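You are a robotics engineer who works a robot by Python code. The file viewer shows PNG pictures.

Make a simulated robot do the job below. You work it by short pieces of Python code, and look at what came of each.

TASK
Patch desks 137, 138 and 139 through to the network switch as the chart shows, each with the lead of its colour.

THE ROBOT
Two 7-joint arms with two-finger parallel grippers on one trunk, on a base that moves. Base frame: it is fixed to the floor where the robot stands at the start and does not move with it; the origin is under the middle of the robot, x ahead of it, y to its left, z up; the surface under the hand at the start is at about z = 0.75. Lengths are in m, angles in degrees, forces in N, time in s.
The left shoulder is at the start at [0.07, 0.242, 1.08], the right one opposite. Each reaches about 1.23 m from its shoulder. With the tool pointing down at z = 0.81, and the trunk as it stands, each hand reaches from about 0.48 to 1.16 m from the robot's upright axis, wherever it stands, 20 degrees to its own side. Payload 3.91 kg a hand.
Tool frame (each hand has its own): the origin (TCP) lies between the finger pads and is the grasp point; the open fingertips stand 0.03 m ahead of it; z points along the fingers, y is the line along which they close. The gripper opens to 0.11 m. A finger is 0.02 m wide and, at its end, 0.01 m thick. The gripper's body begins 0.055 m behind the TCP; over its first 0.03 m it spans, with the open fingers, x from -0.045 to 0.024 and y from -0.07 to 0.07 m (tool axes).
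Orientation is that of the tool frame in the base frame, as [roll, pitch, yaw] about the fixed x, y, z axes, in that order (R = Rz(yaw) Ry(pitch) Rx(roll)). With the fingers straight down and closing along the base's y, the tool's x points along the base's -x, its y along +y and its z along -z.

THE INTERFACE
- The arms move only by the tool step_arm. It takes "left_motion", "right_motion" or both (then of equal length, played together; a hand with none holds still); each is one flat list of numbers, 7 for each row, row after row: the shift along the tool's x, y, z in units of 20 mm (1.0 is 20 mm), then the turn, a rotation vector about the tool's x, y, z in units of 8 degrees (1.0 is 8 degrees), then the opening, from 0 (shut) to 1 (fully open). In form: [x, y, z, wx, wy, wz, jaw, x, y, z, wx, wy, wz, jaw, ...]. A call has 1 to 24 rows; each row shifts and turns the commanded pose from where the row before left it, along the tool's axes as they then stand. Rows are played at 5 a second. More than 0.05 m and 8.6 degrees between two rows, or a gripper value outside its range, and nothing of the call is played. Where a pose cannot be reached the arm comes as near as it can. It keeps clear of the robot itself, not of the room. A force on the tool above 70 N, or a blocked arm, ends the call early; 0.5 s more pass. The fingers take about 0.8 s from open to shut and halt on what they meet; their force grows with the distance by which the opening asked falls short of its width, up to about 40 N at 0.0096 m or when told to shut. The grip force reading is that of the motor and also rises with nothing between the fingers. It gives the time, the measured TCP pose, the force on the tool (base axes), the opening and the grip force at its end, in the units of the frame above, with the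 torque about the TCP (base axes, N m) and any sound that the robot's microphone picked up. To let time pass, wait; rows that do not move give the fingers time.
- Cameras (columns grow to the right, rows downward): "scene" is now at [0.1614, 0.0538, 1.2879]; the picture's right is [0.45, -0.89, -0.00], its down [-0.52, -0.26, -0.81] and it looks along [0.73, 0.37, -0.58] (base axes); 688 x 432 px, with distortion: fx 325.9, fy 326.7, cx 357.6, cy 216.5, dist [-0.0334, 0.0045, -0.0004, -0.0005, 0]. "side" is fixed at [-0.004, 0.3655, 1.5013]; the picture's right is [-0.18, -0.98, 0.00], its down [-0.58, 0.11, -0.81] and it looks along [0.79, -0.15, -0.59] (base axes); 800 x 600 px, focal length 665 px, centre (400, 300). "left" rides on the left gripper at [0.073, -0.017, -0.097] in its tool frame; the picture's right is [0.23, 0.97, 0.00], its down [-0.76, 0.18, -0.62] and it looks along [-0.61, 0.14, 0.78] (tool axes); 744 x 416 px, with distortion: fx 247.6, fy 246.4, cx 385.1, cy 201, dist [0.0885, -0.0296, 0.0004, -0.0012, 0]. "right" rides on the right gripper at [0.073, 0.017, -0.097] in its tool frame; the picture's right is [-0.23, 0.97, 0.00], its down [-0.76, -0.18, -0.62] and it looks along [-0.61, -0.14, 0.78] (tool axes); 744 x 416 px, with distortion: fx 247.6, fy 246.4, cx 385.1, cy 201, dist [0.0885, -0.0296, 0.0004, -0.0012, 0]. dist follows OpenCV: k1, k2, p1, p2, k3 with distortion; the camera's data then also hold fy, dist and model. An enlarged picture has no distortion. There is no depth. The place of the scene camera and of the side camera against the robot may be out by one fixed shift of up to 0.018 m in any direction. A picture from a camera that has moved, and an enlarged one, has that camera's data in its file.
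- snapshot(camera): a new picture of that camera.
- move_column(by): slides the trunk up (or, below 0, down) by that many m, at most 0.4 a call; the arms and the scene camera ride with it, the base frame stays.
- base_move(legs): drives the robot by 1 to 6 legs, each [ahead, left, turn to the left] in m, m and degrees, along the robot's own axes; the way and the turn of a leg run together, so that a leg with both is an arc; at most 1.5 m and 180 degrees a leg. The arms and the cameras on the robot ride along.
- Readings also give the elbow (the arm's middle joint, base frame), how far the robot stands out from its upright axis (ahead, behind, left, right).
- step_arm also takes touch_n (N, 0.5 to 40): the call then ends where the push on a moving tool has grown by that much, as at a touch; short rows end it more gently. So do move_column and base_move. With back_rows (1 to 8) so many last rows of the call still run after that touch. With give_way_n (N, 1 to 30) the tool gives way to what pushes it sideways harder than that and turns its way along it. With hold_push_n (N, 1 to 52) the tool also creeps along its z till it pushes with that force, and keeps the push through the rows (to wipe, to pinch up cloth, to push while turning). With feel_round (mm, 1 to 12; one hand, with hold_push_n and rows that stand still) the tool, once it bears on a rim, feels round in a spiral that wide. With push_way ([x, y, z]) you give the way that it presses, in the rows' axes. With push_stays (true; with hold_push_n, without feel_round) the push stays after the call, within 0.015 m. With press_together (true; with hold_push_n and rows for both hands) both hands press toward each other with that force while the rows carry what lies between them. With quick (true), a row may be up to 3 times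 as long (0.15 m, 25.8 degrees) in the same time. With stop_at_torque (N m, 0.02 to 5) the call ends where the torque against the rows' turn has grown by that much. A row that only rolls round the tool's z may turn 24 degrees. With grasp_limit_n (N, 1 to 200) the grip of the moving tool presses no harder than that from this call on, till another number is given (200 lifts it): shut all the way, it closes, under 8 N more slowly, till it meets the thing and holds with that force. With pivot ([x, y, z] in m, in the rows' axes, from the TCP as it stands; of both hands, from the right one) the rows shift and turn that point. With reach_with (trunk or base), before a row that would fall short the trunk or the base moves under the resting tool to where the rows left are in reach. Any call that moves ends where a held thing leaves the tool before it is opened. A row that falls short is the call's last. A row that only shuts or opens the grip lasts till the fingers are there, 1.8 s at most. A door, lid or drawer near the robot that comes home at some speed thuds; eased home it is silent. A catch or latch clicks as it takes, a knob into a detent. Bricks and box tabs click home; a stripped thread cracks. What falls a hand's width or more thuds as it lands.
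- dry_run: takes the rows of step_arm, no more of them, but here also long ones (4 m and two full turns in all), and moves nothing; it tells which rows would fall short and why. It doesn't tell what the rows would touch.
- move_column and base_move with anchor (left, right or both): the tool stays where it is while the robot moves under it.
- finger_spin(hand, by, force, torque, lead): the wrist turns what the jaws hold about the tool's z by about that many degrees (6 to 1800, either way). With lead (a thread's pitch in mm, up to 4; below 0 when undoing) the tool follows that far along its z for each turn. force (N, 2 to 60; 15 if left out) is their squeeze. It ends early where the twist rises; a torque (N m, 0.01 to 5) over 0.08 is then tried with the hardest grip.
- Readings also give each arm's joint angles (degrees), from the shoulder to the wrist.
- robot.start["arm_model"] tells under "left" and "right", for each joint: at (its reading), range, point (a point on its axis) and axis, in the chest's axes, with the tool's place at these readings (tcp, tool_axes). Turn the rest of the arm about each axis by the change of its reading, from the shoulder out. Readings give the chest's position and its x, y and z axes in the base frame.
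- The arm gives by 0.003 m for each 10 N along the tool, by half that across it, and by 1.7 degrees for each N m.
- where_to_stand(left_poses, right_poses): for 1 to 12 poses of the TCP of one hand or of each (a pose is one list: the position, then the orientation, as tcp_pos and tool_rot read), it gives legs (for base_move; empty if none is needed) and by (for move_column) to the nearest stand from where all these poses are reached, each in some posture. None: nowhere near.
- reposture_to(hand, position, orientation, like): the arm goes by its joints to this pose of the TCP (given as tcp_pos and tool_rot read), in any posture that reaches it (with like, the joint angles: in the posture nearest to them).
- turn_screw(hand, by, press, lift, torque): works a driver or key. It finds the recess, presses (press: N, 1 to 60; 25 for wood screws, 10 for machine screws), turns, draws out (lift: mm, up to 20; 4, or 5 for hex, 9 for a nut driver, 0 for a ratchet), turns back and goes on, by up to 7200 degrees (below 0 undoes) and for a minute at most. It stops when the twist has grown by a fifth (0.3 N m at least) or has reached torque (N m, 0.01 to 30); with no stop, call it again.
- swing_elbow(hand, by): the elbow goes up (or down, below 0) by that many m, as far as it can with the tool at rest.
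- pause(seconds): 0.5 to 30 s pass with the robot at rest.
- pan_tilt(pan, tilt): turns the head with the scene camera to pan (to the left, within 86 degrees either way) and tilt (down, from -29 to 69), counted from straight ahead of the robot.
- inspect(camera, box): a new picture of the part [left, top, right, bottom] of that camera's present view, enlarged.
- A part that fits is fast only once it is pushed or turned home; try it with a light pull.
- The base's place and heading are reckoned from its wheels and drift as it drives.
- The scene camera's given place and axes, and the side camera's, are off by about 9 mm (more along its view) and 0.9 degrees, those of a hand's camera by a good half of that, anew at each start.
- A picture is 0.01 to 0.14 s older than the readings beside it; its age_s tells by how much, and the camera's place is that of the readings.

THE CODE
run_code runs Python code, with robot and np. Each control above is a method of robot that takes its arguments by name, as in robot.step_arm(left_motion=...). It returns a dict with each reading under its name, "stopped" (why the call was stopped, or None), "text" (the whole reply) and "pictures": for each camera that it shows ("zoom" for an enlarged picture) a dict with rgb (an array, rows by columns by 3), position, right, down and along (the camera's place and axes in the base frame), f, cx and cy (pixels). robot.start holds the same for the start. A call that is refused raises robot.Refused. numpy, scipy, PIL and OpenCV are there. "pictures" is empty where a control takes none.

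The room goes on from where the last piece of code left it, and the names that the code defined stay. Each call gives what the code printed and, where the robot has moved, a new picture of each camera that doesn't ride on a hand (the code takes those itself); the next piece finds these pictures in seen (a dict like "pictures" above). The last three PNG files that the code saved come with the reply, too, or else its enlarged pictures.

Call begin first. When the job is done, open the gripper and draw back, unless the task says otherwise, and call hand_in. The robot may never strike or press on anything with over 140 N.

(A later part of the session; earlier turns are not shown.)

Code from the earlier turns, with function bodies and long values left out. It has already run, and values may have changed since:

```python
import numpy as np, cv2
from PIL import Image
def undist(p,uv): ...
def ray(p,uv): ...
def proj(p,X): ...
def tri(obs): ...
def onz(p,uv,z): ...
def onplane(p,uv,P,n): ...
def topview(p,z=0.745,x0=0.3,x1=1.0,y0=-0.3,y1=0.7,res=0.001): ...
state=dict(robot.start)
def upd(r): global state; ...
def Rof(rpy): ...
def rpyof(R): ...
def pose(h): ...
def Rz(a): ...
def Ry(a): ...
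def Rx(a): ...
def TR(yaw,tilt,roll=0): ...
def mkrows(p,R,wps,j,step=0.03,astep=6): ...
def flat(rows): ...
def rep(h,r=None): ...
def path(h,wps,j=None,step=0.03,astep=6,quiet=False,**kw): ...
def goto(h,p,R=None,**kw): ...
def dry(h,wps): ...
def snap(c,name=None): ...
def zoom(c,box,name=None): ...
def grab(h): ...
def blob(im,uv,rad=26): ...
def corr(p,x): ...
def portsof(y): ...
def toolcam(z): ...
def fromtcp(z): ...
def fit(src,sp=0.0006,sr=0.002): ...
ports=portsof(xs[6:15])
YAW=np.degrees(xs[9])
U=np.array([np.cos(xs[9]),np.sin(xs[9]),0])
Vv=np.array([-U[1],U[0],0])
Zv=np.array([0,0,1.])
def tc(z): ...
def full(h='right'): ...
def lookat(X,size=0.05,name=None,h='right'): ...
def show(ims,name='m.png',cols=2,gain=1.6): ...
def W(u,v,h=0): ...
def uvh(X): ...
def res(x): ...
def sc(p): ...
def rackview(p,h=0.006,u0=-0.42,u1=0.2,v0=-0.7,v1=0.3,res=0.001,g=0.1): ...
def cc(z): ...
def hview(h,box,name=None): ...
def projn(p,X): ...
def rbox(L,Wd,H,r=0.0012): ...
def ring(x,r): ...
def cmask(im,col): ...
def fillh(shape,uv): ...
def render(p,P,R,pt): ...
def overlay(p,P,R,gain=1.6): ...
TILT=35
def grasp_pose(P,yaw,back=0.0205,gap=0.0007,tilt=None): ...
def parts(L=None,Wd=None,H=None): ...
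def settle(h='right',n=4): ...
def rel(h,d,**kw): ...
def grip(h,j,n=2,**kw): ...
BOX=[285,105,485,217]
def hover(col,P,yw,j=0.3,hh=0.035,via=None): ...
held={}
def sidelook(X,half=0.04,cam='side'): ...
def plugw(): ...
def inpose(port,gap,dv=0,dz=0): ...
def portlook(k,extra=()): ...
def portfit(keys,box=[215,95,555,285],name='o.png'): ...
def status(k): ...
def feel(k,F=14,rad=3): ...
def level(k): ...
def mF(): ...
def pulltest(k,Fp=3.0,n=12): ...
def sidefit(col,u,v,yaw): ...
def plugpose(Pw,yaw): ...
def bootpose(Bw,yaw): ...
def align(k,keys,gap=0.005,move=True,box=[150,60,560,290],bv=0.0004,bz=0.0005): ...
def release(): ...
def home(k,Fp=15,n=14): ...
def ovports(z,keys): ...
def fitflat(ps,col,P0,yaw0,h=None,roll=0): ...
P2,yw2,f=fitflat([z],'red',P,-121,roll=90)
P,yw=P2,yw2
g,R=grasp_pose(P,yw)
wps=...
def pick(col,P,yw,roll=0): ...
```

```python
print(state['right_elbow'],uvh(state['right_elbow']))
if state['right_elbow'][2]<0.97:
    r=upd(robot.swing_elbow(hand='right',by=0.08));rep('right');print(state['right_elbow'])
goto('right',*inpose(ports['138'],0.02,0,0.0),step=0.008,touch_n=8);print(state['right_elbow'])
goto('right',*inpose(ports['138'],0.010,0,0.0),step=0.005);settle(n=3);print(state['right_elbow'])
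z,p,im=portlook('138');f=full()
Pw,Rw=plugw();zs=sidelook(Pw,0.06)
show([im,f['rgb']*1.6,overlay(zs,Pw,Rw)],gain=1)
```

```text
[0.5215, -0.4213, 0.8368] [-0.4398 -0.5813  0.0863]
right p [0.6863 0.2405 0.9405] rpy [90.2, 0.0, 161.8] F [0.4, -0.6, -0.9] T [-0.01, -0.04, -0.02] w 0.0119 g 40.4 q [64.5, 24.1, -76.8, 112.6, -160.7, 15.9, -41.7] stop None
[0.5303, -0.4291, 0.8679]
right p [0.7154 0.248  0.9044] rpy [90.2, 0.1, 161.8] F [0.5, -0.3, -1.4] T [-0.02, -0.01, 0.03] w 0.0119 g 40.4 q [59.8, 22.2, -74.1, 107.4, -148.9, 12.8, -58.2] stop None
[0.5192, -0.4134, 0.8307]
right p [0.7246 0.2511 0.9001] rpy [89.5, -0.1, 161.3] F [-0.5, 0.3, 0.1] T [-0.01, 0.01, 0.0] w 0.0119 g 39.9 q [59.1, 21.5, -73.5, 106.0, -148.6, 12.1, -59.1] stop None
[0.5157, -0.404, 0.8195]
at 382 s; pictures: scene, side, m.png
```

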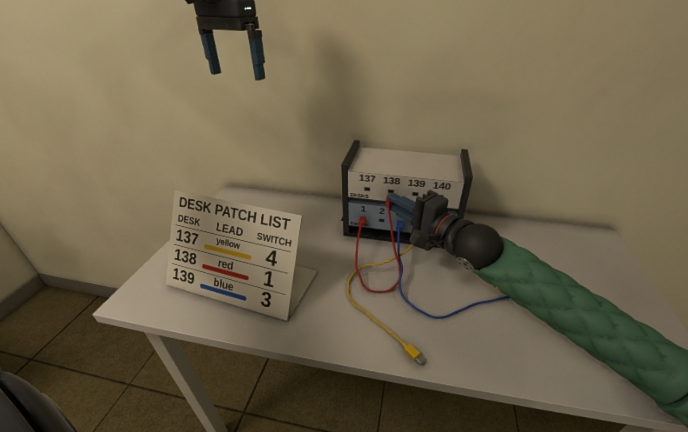

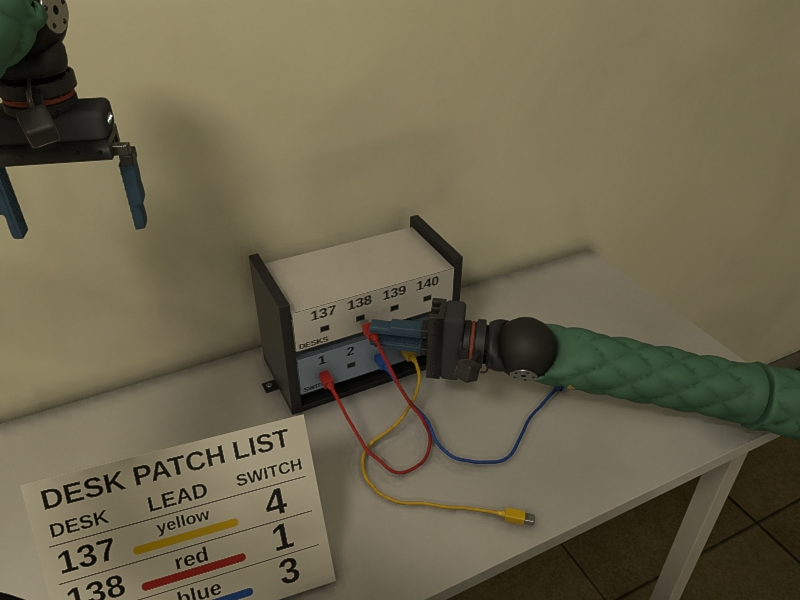

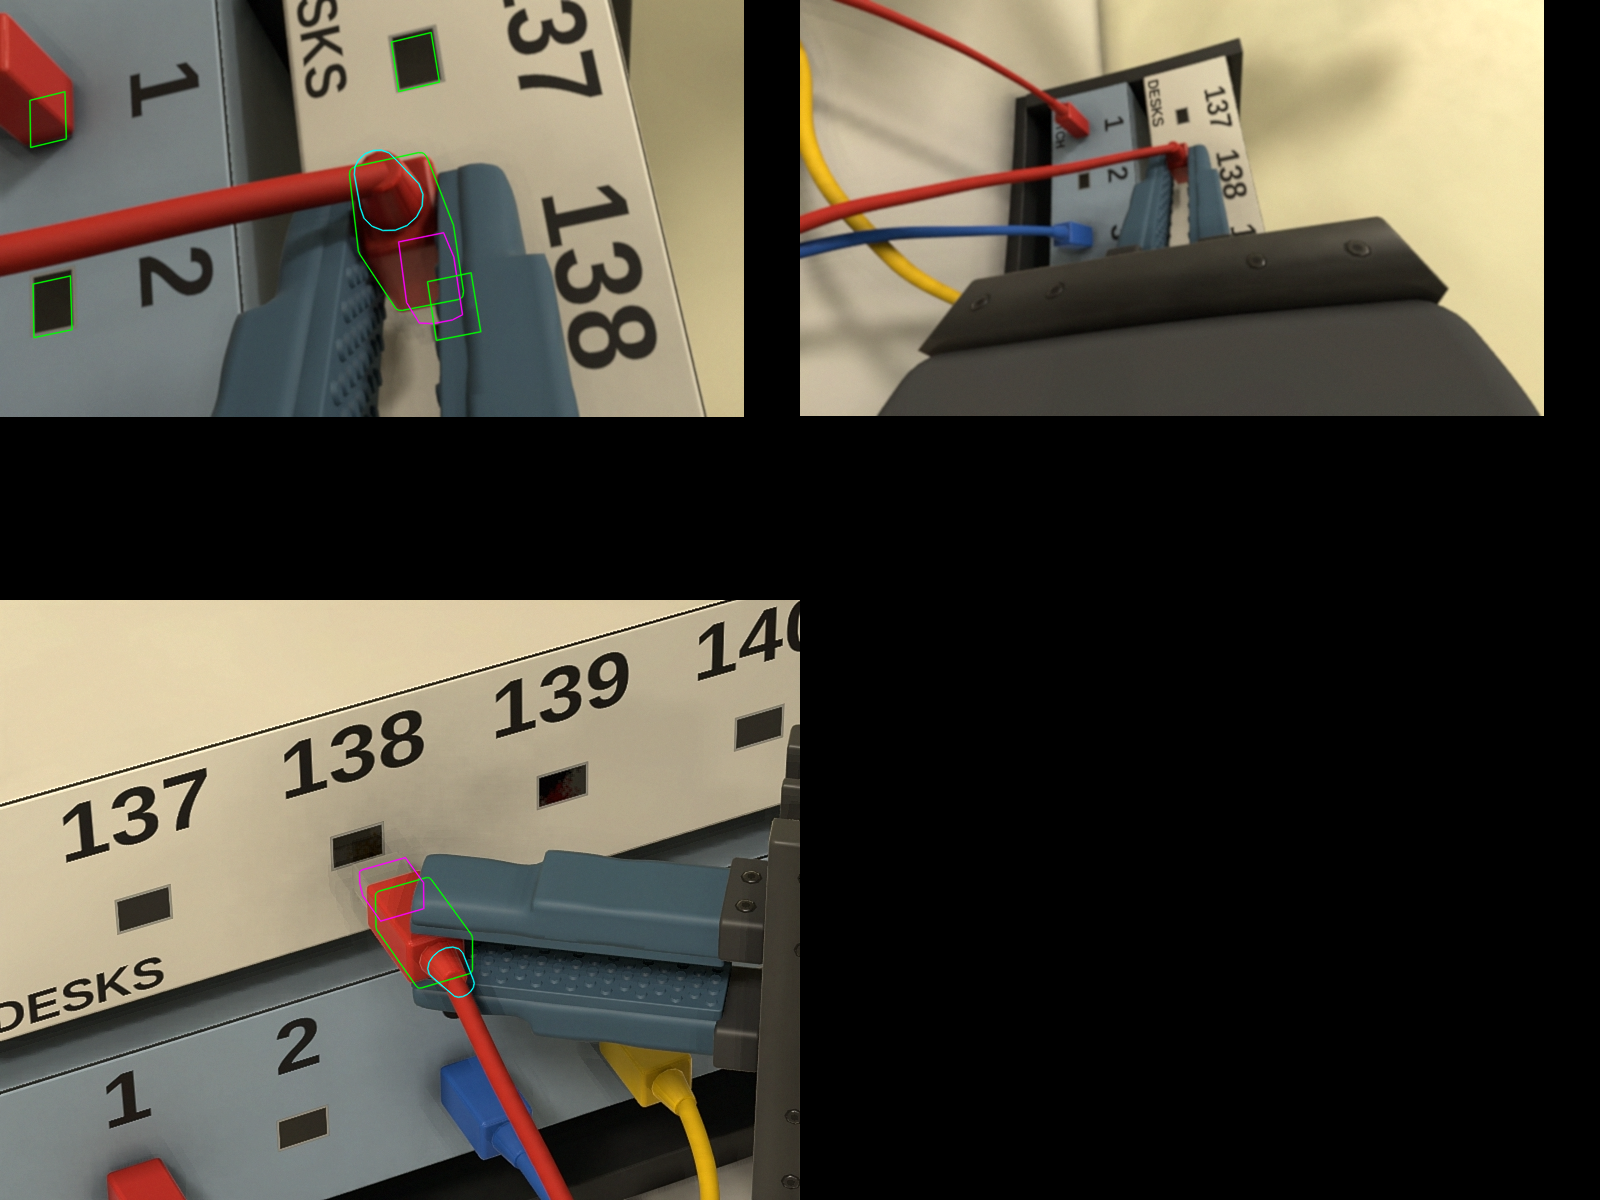

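```python
r=upd(robot.swing_elbow(hand='right',by=0.10));rep('right');print(state['right_elbow'])
settle(n=3);print(state['right_elbow'])
e=align('138',['137','2'],move=False,box=[190,70,510,250])
Pw,Rw=plugw();zs=sidelook(ports['138']-U*0.015,0.06)
print(uvh(Pw+Rw[:,0]*0.013)-uvh(ports['138']))
Image.fromarray(overlay(zs,ports['138']+U*(e[0]-0.013)+Vv*e[1]+Zv*e[2],Rw)).save('o1.png')
for k in ['137','138','139']: print(k,projn(zs,ports[k])[0],blob(zs['rgb'],projn(zs,ports[k])[0],40))
```

```text
right p [0.7228 0.2494 0.9006] rpy [89.4, -0.1, 161.3] F [0.6, -0.4, 0.6] T [0.01, -0.03, 0.0] w 0.0114 g 39.4 q [62.8, 22.4, -77.7, 106.2, -163.4, 10.6, -41.4] stop None
[0.5321, -0.4156, 0.8531]
[0.5238, -0.4109, 0.8374]
port shift u,v,z mm [ 1.0793  3.1735 -0.0901] res [ -6.6 -11.3   6.6  11.4   1.5   1.6  -0. ]
tip-port [-12.0083  -4.082   -1.8817] [ 0.5101 -0.232  -0.416 ]
[-0.011  -0.001  -0.0016]
137 [160.1209 327.1308] [161.4288 326.8958]
138 [374.9693 263.7787] [375.7291 264.4328]
139 [581.0055 203.0251] [579.4901 203.3317]
at 386 s; pictures: scene, side, o.png, o1.png
```

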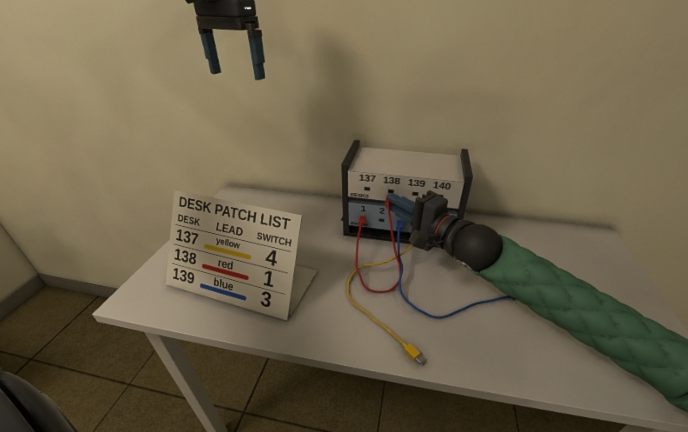

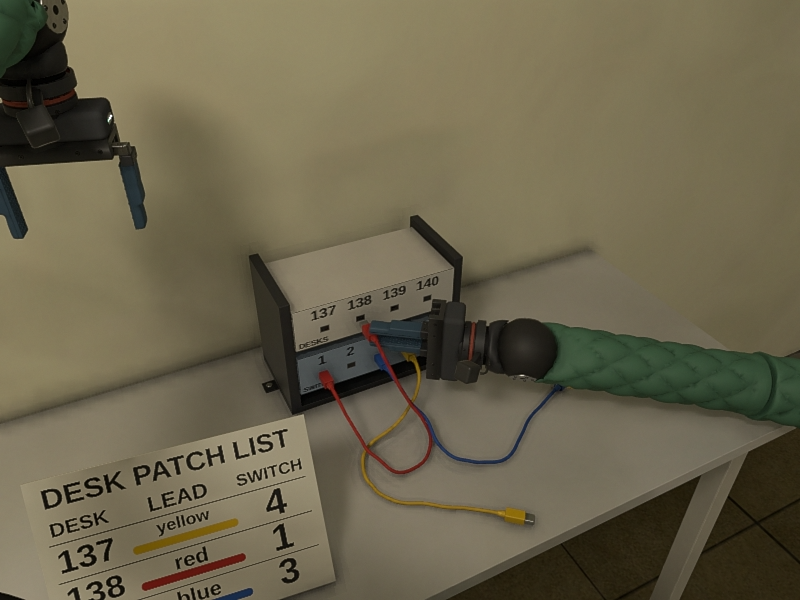

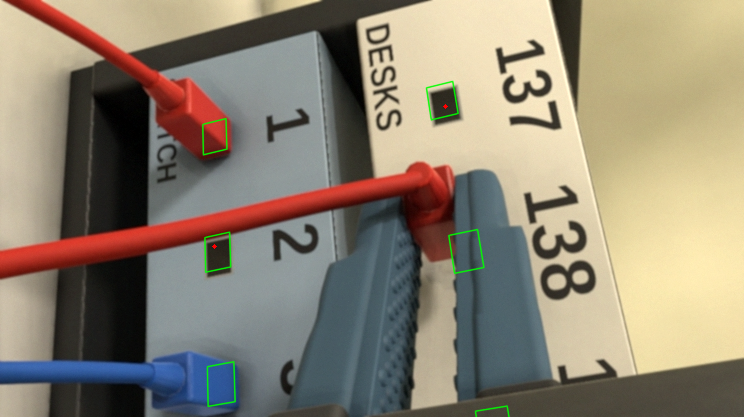

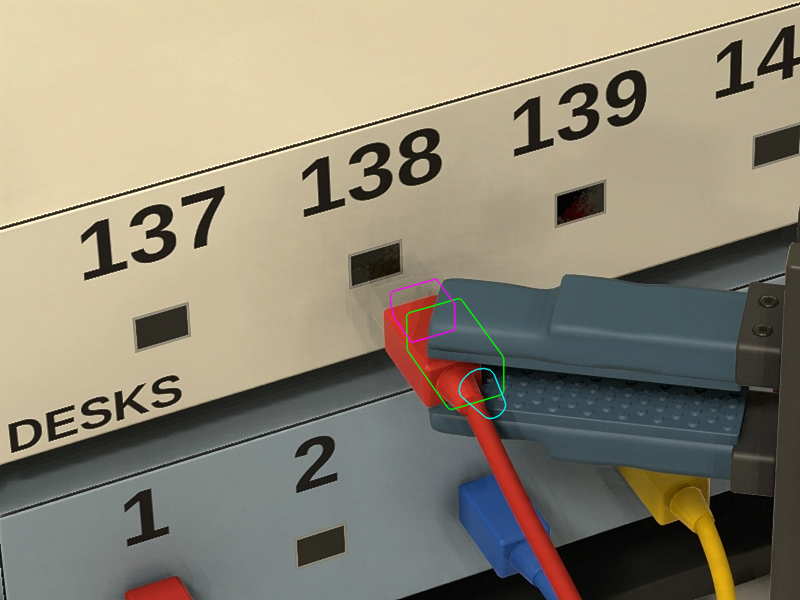

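```python
rel('right',-U*0.012,step=0.005,quiet=True)
r=upd(robot.move_column(by=0.15,anchor='right'));rep('right');print(state['right_elbow'],state['chest position'])
goto('right',*inpose(ports['138'],0.012,0,0.0),step=0.005);settle(n=3)
goto('right',*inpose(ports['138'],0.007,0,0.0),step=0.005);settle(n=3);print(state['right_elbow'])
e=align('138',['137'],move=False,box=[190,70,510,250])
Pw,Rw=plugw();zs=sidelook(ports['138']-U*0.015,0.03)
print(uvh(Pw+Rw[:,0]*0.013)-uvh(ports['138']))
Image.fromarray(overlay(zs,ports['138']+U*(e[0]-0.013)+Vv*e[1]+Zv*e[2],Rw)).save('o1.png')
for k in ['138']: print(k,projn(zs,ports[k])[0])
```

```text
right p [0.7135 0.247  0.8989] rpy [89.5, -0.1, 161.3] F [-0.2, 0.6, -0.4] T [0.0, 0.03, 0.0] w 0.0114 g 39.6 q [49.6, 21.3, -76.6, 99.7, -165.0, 2.5, -52.6] stop None
[0.4689, -0.4053, 0.9001] [0.0089, 0.0052, 1.2289]
right p [0.7214 0.25   0.9017] rpy [90.3, -0.2, 161.7] F [-0.2, 0.4, 0.0] T [0.02, 0.04, 0.01] w 0.0114 g 40.2 q [51.9, 21.1, -78.2, 98.8, -163.8, 2.3, -51.8] stop None
right p [0.7281 0.2521 0.9033] rpy [90.1, 0.3, 161.8] F [-0.3, -0.3, -0.2] T [-0.01, 0.0, 0.0] w 0.0114 g 39.6 q [52.1, 20.8, -78.2, 97.8, -163.7, 1.6, -52.1] stop None
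[0.4861, -0.4036, 0.9164]
port shift u,v,z mm [-0.0345  0.3892  0.029 ] res [ 0.   0.  -0.   0.2  0. ]
tip-port [-6.6508  0.3577 -0.1302] [-0.2459 -0.1787  0.1098]
[-0.0068  0.0003  0.0004]
138 [374.9693 263.7787]
at 397 s; pictures: scene, side, o.png, o1.png
```

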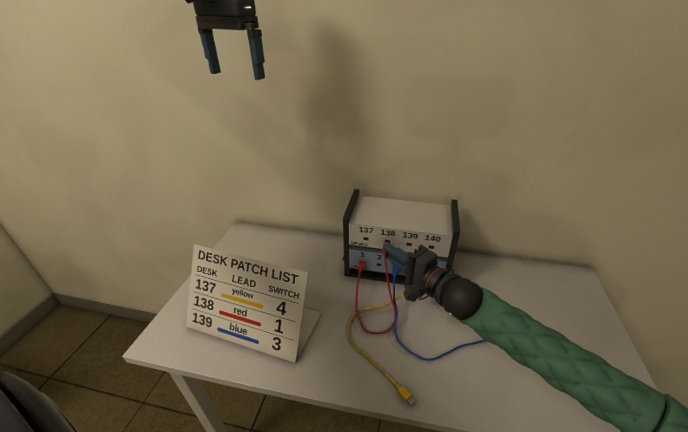

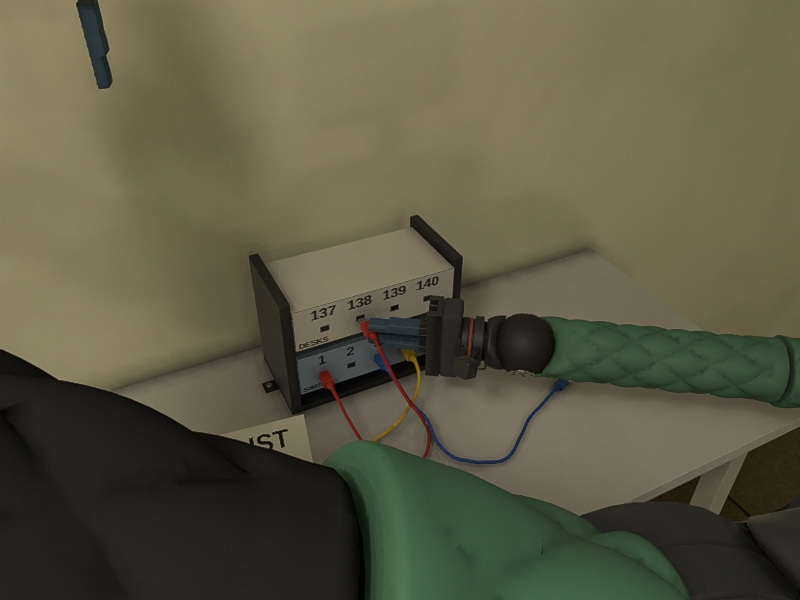

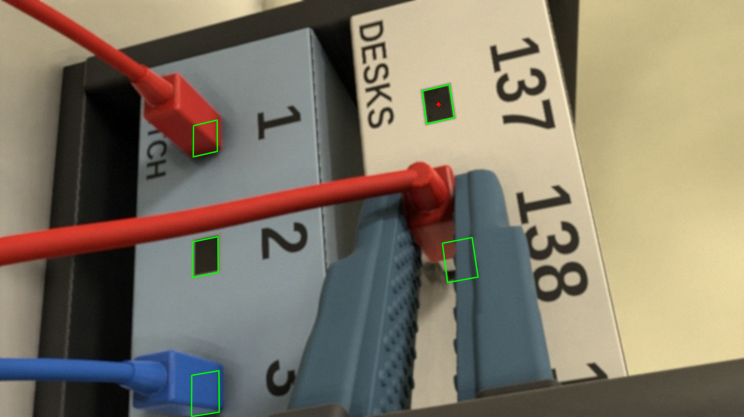

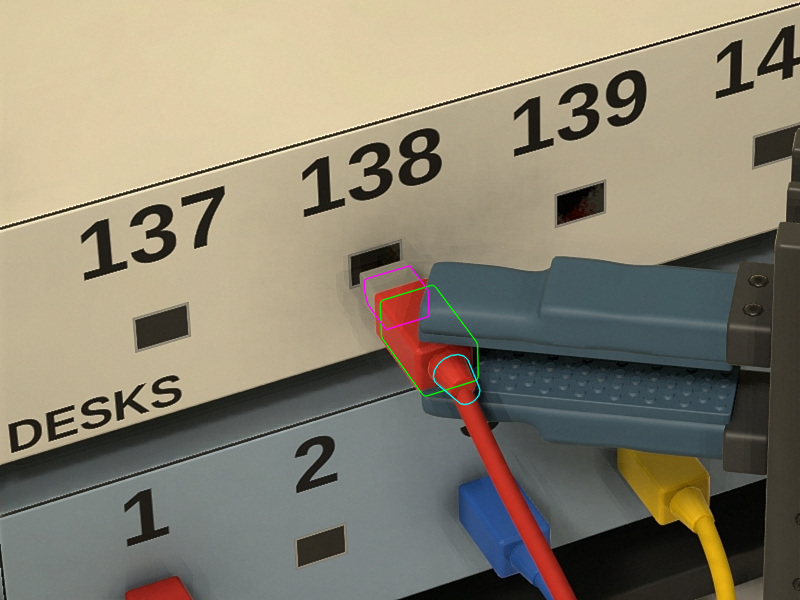

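```python
rel('right',-Vv*0.0005+Zv*0.0003,quiet=True)
r=rel('right',U*0.018,step=0.0008,touch_n=9,quiet=True);status('138');print(state['right_tool_rot'],state['right_elbow'])
zs=sidelook(ports['138']-U*0.015,0.03)
z,p,im=portlook('138');show([im,zs['rgb']*1.6],gain=1)
```

```text
tip-port mm [ 3.7 -0.1  1.6] F uvz [-2.  -0.3  0.8] T [0.0, -0.02, 0.06] w 0.0114 | stopped in row 22 (right hand): the force on the tool changed by as much as was asked; the commanded pose now lies on the row's line, as far along as the tool got []
[89.6, 0.3, 162.5] [0.4919, -0.3978, 0.927]
at 402 s; pictures: scene, side, m.png
```

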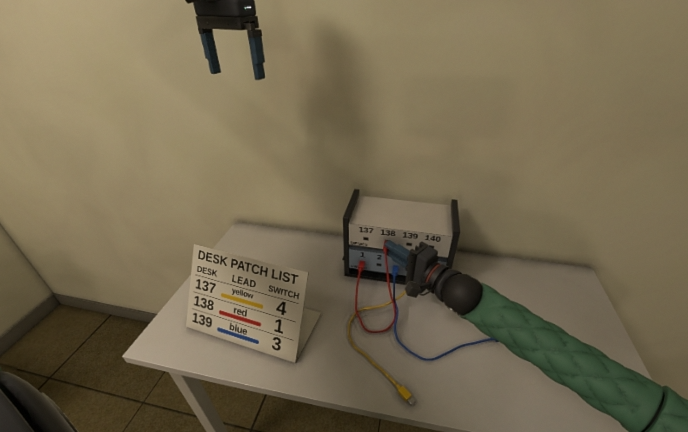

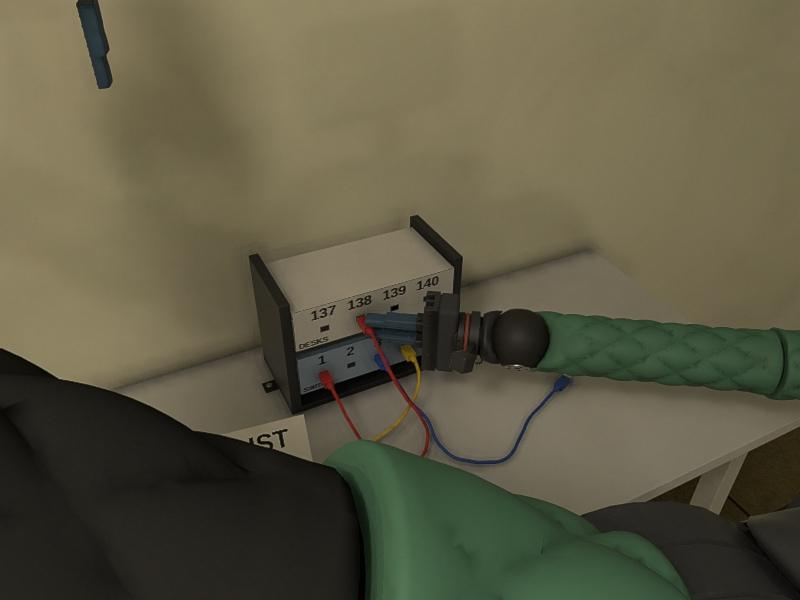

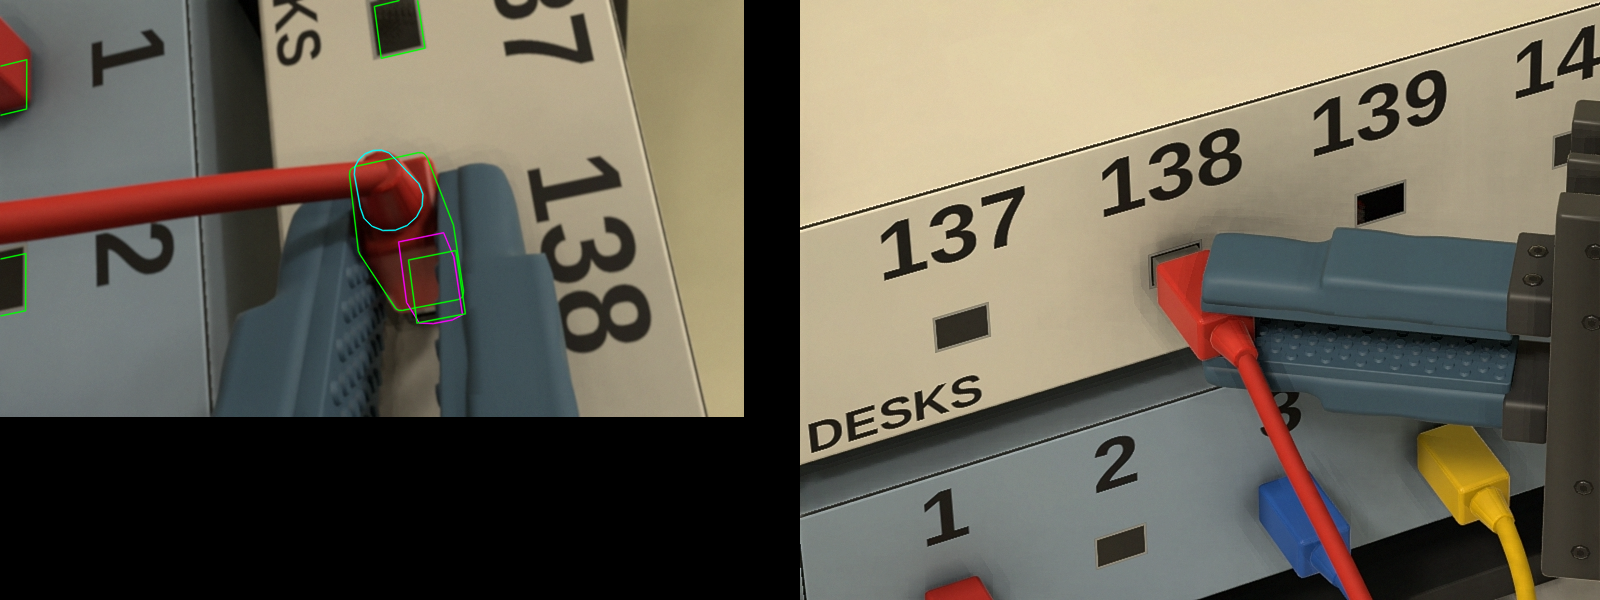

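```python
home('138',Fp=14.5)
zs=sidelook(ports['138']-U*0.015,0.03);Image.fromarray(ovports(zs,['138'])).save('o1.png');print(state['right_elbow'])
```

```text
push [ 3.7 -0.1  1.5] [-3.9  0.1  0.8] [89.6, 0.2, 162.1] []
push [ 3.7 -0.1  1.5] [-7.1 -0.2  2.9] [89.5, 0.4, 162.3] []
push [ 3.8 -0.1  1.5] [-7.2 -0.2  2.6] [89.5, 0.4, 162.3] []
push [4.  0.  1.6] [-10.2  -0.9   2.5] [89.4, 0.5, 162.5] []
push [ 7.2 -0.   1.1] [-8.5 -0.8  2.9] [89.3, 0.4, 162.3] []
push [ 7.6 -0.   1. ] [-8.7 -0.8  2.5] [89.4, 0.4, 162.3] []
push [8.3 0.1 0.3] [-8.7 -0.8  2.2] [89.4, 0.4, 162.3] ['heard: snap']
push [8.7 0.1 0.4] [-13.2  -1.2   1.7] [89.4, 0.4, 162.4] []
push [8.7 0.1 0.4] [-13.9  -1.2   1.9] [89.4, 0.4, 162.4] []
push [8.7 0.1 0.3] [-17.2  -1.6   1.5] [89.6, 0.3, 162.5] []
[0.4925, -0.3935, 0.9285]
at 414 s; pictures: scene, side, o1.png
```

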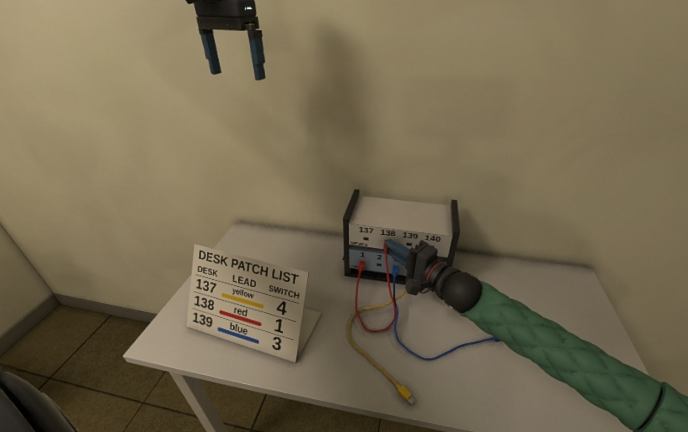

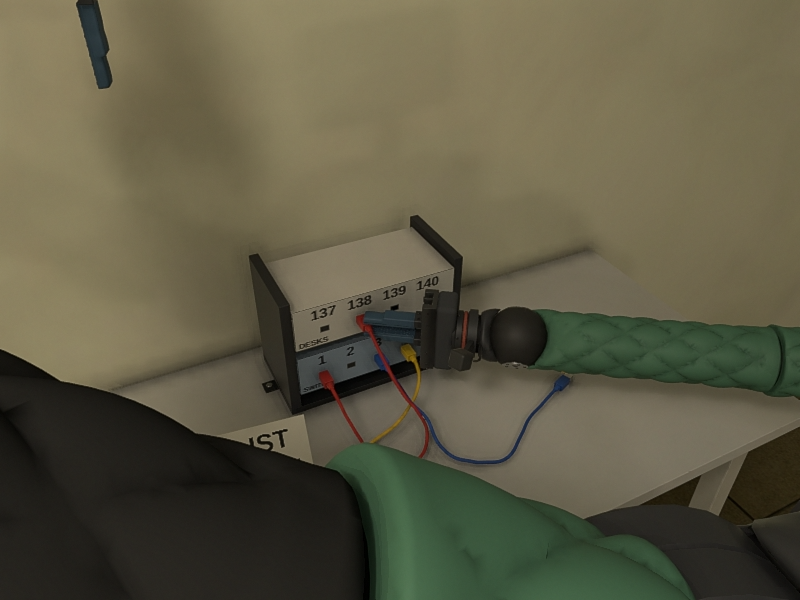

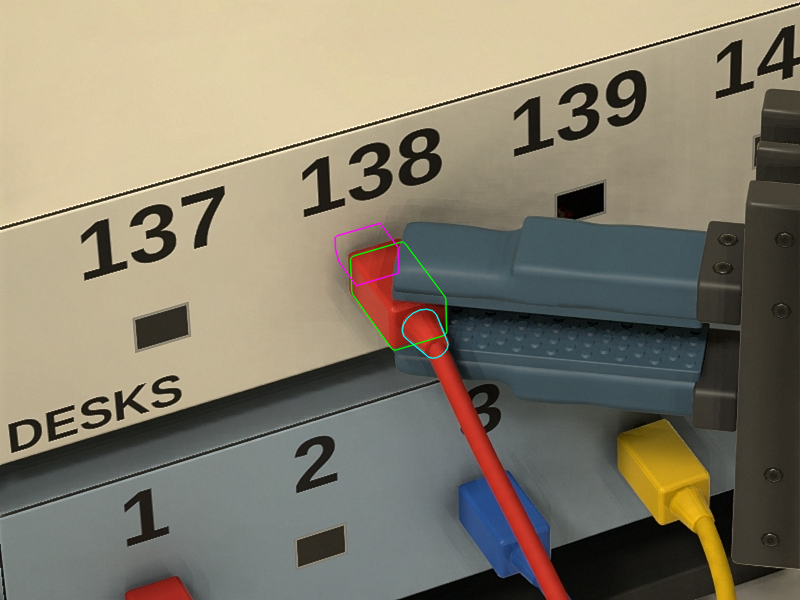

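```python
rel('right',-U*0.003,step=0.001,quiet=True)
pulltest('138')
rel('right',U*0.0016,quiet=True);upd(robot.pause(seconds=0.5));print(mF())
grip('right',0.22,3)
p,R=pose('right')
path('right',[(p-R[:,2]*0.04-Vv*0.01,R),(p-R[:,2]*0.07-Vv*0.04+Zv*0.03,R),(W(-0.13,-0.15,0.28),R)],step=0.01)
dry('right',[(W(-0.14,-0.22,0.28),TR(YAW,35,45)),(W(-0.14,-0.28,0.26),TR(-20,35))])
```

```text
0 [8.8 0.1 0.2] [-7.7 -1.5  2.4] []
1 [ 8.8 -0.   0.3] [-4.5 -0.9  0.6] []
2 [8.7 0.1 0.3] [-1.7 -0.7 -0.4] []
3 [8.7 0.1 0.4] [-1.5 -0.6 -0.6] []
4 [8.7 0.1 0.3] [-1.6 -0.4 -1. ] []
5 [8.7 0.  0.3] [ 1.9 -1.1 -1.2] []
6 [8.7 0.1 0.4] [ 5.5 -0.4 -0.7] []
[ 2.7729 -0.0496 -0.97  ]
right p [0.7422 0.2564 0.9019] rpy [90.0, 0.3, 161.8] F [-1.1, 0.4, -0.6] T [-0.02, 0.01, 0.01] w 0.0237 g 0.0 q [53.4, 20.0, -78.8, 95.6, -162.4, 0.3, -52.4] stop None
right p [0.6949 0.0806 1.0291] rpy [90.0, 0.3, 161.8] F [-0.5, 0.0, 0.0] T [0.0, -0.02, -0.02] w 0.0237 g 0.1 q [59.8, 41.0, -76.9, 117.2, -132.6, 3.5, -71.4] stop None
every row is in reach
at 430 s; pictures: scene, side
```

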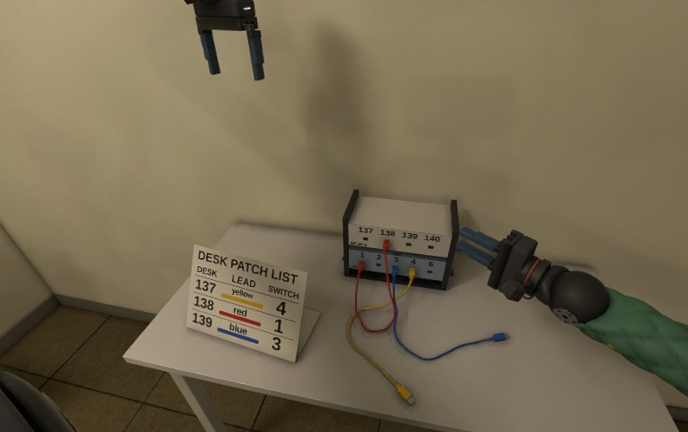

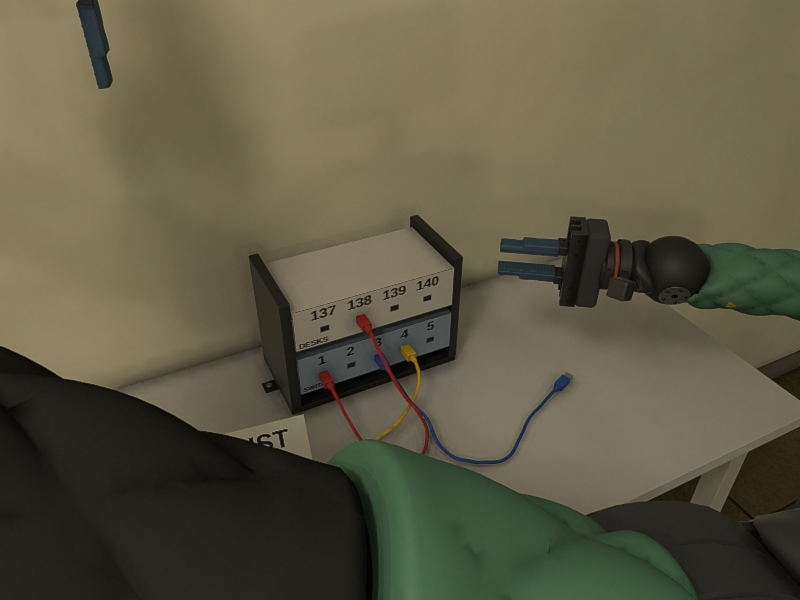

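```python
path('right',[(W(-0.14,-0.22,0.32),TR(YAW,35,45)),(W(-0.12,-0.36,0.40),TR(-20,35))],step=0.02,astep=5);print(state['right_elbow'])
upd(robot.move_column(by=-0.15));rep('right');print(state['right_elbow'],state['chest position'],state['left_tcp_pos'])
Dn=sc(snap('side'));Image.fromarray(rackview(Dn)).save('t1.png')
Pb,ywb,imb=sidefit('blue',-0.126,-0.27,-50)
Py,ywy,imy=sidefit('yellow',-0.303,-0.056,-107)
show([imb,imy],gain=1)
```

```text
right p [ 0.7646 -0.119   1.1526] rpy [-180.0, 35.0, 160.0] F [-0.2, 0.4, 0.6] T [-0.04, 0.01, -0.01] w 0.0237 g 0.0 q [125.7, 33.6, -122.9, 116.9, -104.7, 72.1, -76.7] stop None
[0.461, -0.5174, 1.4839]
right p [ 0.7638 -0.1195  1.003 ] rpy [179.9, 35.0, 160.1] F [0.1, 0.4, -0.5] T [0.01, 0.0, 0.01] w 0.0237 g 0.1 q [125.7, 33.3, -123.2, 116.8, -104.9, 71.9, -76.4] stop None
[0.4625, -0.5129, 1.3416] [0.0076, 0.0029, 1.0821] [0.6545, 0.5918, 1.1745]
blue [ 0.7382 -0.0416  0.7565] -50.962379237788255 113.76704406738281 [-0.123 -0.28   0.006]
yellow [0.4945 0.1099 0.7565] -113.46427112681185 52.099151611328125 [-0.3129 -0.0648  0.006 ]
at 437 s; pictures: scene, side, t1.png, m.png
```

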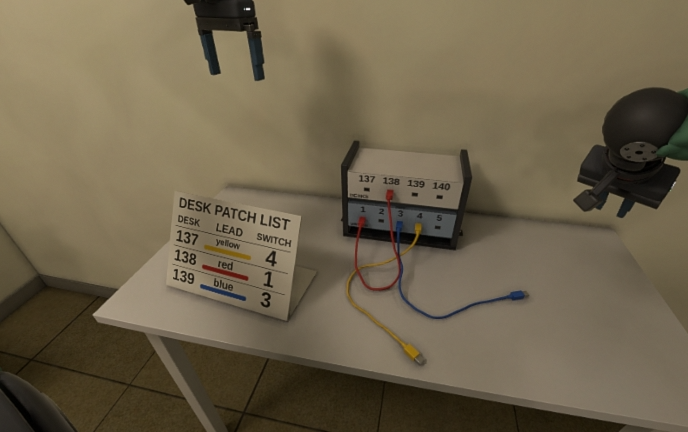

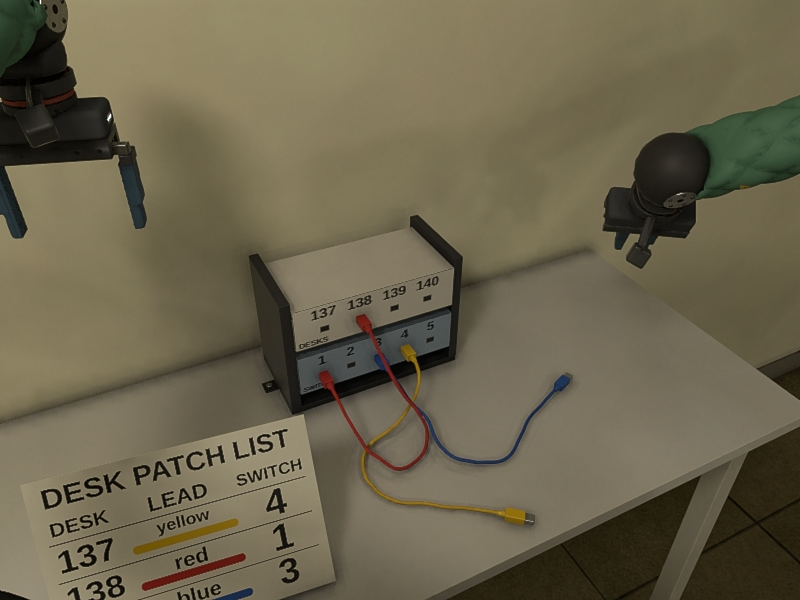

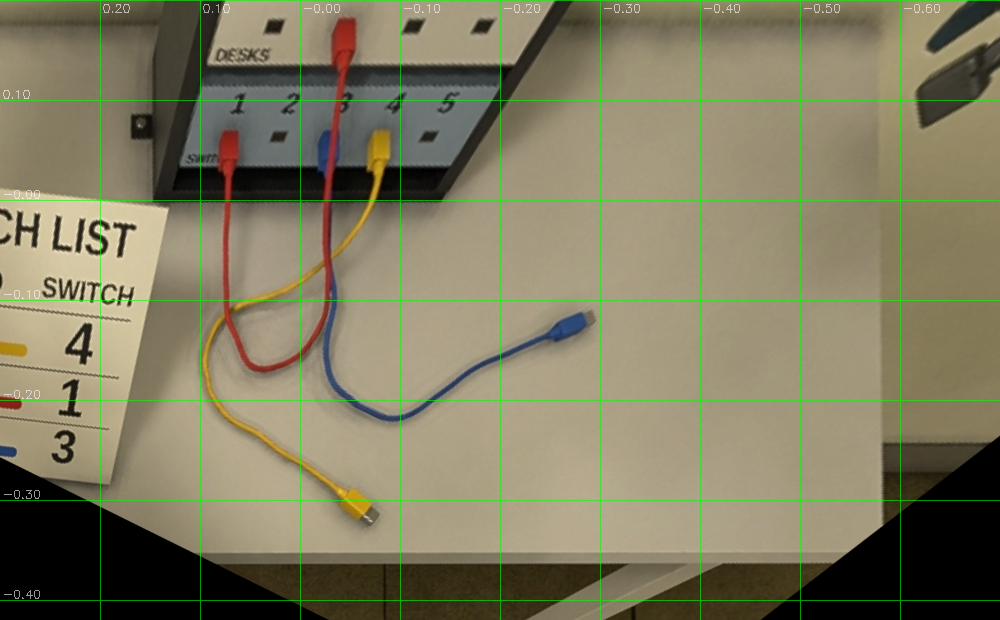

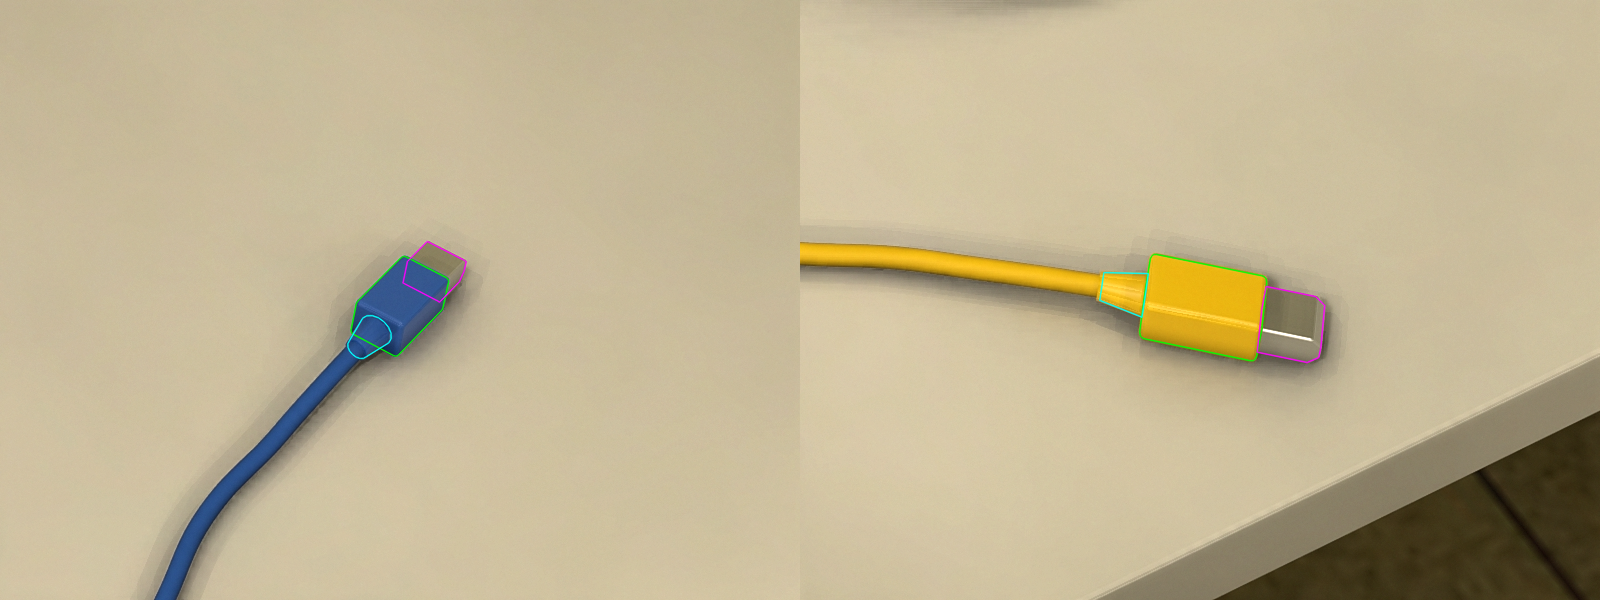

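```python
P,yw=hover('blue',Pb,ywb)
```

```text
right p [ 0.7195 -0.0184  0.8163] rpy [179.9  35.2 129.1] F [0.0667 0.5667 0.1667] T [-0.03, 0.02, -0.02] w 0.0326 g 0.1 q [111.4, 14.6, -125.7, 110.3, -102.3, 83.2, -34.7] stop None
fit [ 0.7369 -0.0423  0.7565] -53.19088130419739 1233.914306640625 shift [-1.3055 -0.7245  0.    ]
at 442 s; pictures: scene, side, o.png
```

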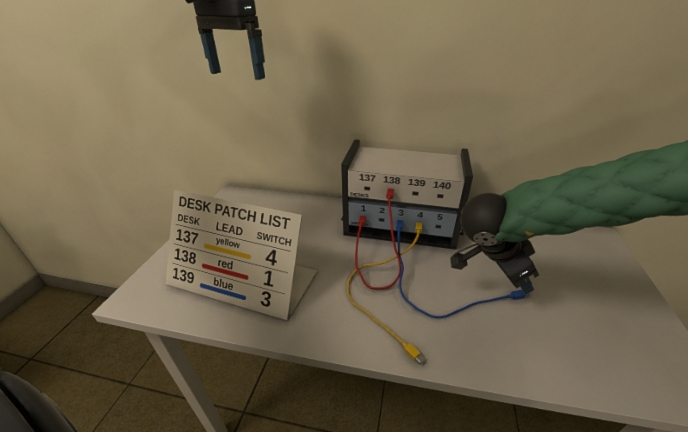

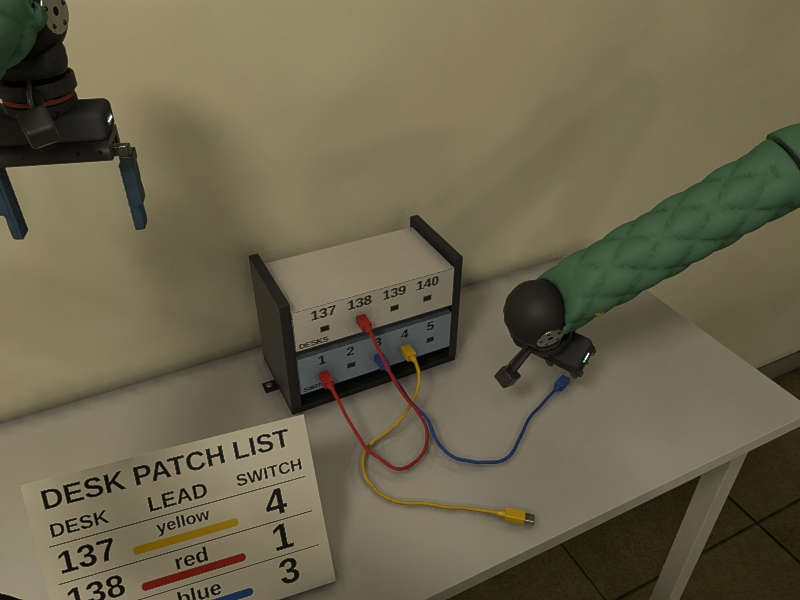

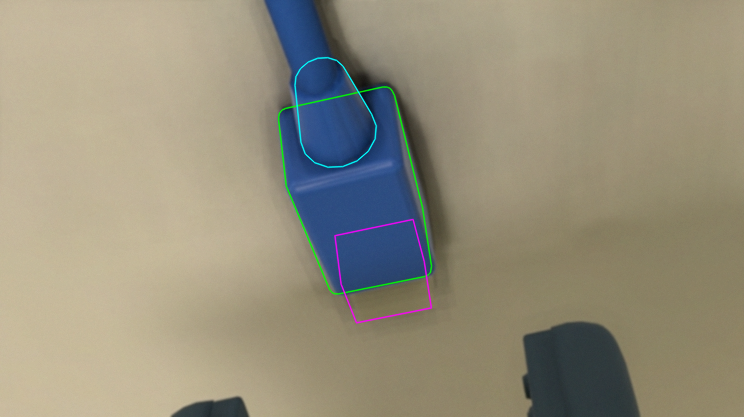

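```python
pick('blue',P,-51.8)
held['P']=np.array([-0.0095,0,0.0373])
path('right',[(W(-0.12,-0.22,0.15),TR(-10,35)),(W(-0.10,-0.10,0.21),TR(YAW,35)),inpose(ports['139'],0.025,0,0.01)],step=0.012,astep=4)
goto('right',*inpose(ports['139'],0.010,0,0),step=0.008);settle(n=3)
e=align('139',['2','5'],move=False,box=[170,20,580,250])
z,p,im=portlook('139');show([im,z['rgb']*1.6],'m2.png',gain=1)
```

```text
right p [ 0.7193 -0.0192  0.78  ] rpy [-179.9, 34.9, 128.4] F [0.0, -2.1, 1.6] T [-0.04, 0.0, 0.01] w 0.0325 g 0.1 q [108.6, 13.9, -126.9, 109.1, -104.2, 82.4, -33.1] stop stopped in row 11 (right hand): the force on the tool changed by as much as was asked; the commanded pose now lies on the row's line, as far along as the tool got
before shut [ 0.7185 -0.02    0.7816] g [ 0.7185 -0.0189  0.7813] plug in tool [-0.0082 -0.0008  0.0363] [-0.0094  0.0006  0.0371] -55.72914340191171 1360.880859375
right p [ 0.7196 -0.0203  0.7803] rpy [179.6, 34.9, 128.2] F [0.6, 0.8, -0.6] T [-0.03, -0.04, 0.06] w 0.014 g 40.4 q [108.7, 14.1, -126.9, 109.4, -104.6, 82.3, -32.8] stop None
right p [ 0.7181 -0.0189  0.8237] rpy [179.6, 34.9, 128.2] F [0.5, -0.6, -0.3] T [0.0, 0.02, 0.0] w 0.0137 g 39.9 q [111.4, 15.3, -125.0, 110.7, -102.1, 83.8, -34.4] stop None
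  ERR 0.0039711459303329415 102.1, 83.8, -34.4]
right_elbow: [0.5707, -0.3575, 1.2566]
right joints allow a turn about the tool's z of: [220.0, -130.0]
trunk travel left (down, up): [-0.524, 0.416]
robot x, y, heading: [0.0014, 0.001, -0.0]
stands out: [0.754, 0.27, 0.811, 0.437]
chest position: [0.0098, 0.0036, 1.0788]
chest axes: [[1.0, 0.0, -0.0083], [0.0, 1.0, -0.0039], [0.0083, 0.0039, 1.0]]
head pan, tilt: [26.7, 35.0]
right p [0.7207 0.2157 0.9349] rpy [-179.9, 34.9, -163.3] F [0.0, 0.2, -0.6] T [-0.03, -0.01, 0.03] w 0.0138 g 40.3 q [116.3, 6.9, -115.0, 106.5, -108.7, 58.7, -88.0] stop None
right p [0.7345 0.22   0.9265] rpy [-179.8, 34.9, -163.3] F [0.6, 1.2, 0.5] T [-0.01, 0.02, 0.01] w 0.0138 g 40.2 q [115.8, 5.9, -115.8, 104.4, -108.5, 57.6, -88.8] stop None
port shift u,v,z mm [ 2.5279 -1.423  -1.75  ] res [ 1.  -2.2 -1.2  2.2  3.6 -0.7 -0.9]
tip-port [-13.2404   3.0219   1.1769] [-0.1593  0.1079 -0.1331]
at 464 s; pictures: scene, side, m.png, o.png, m2.png
```

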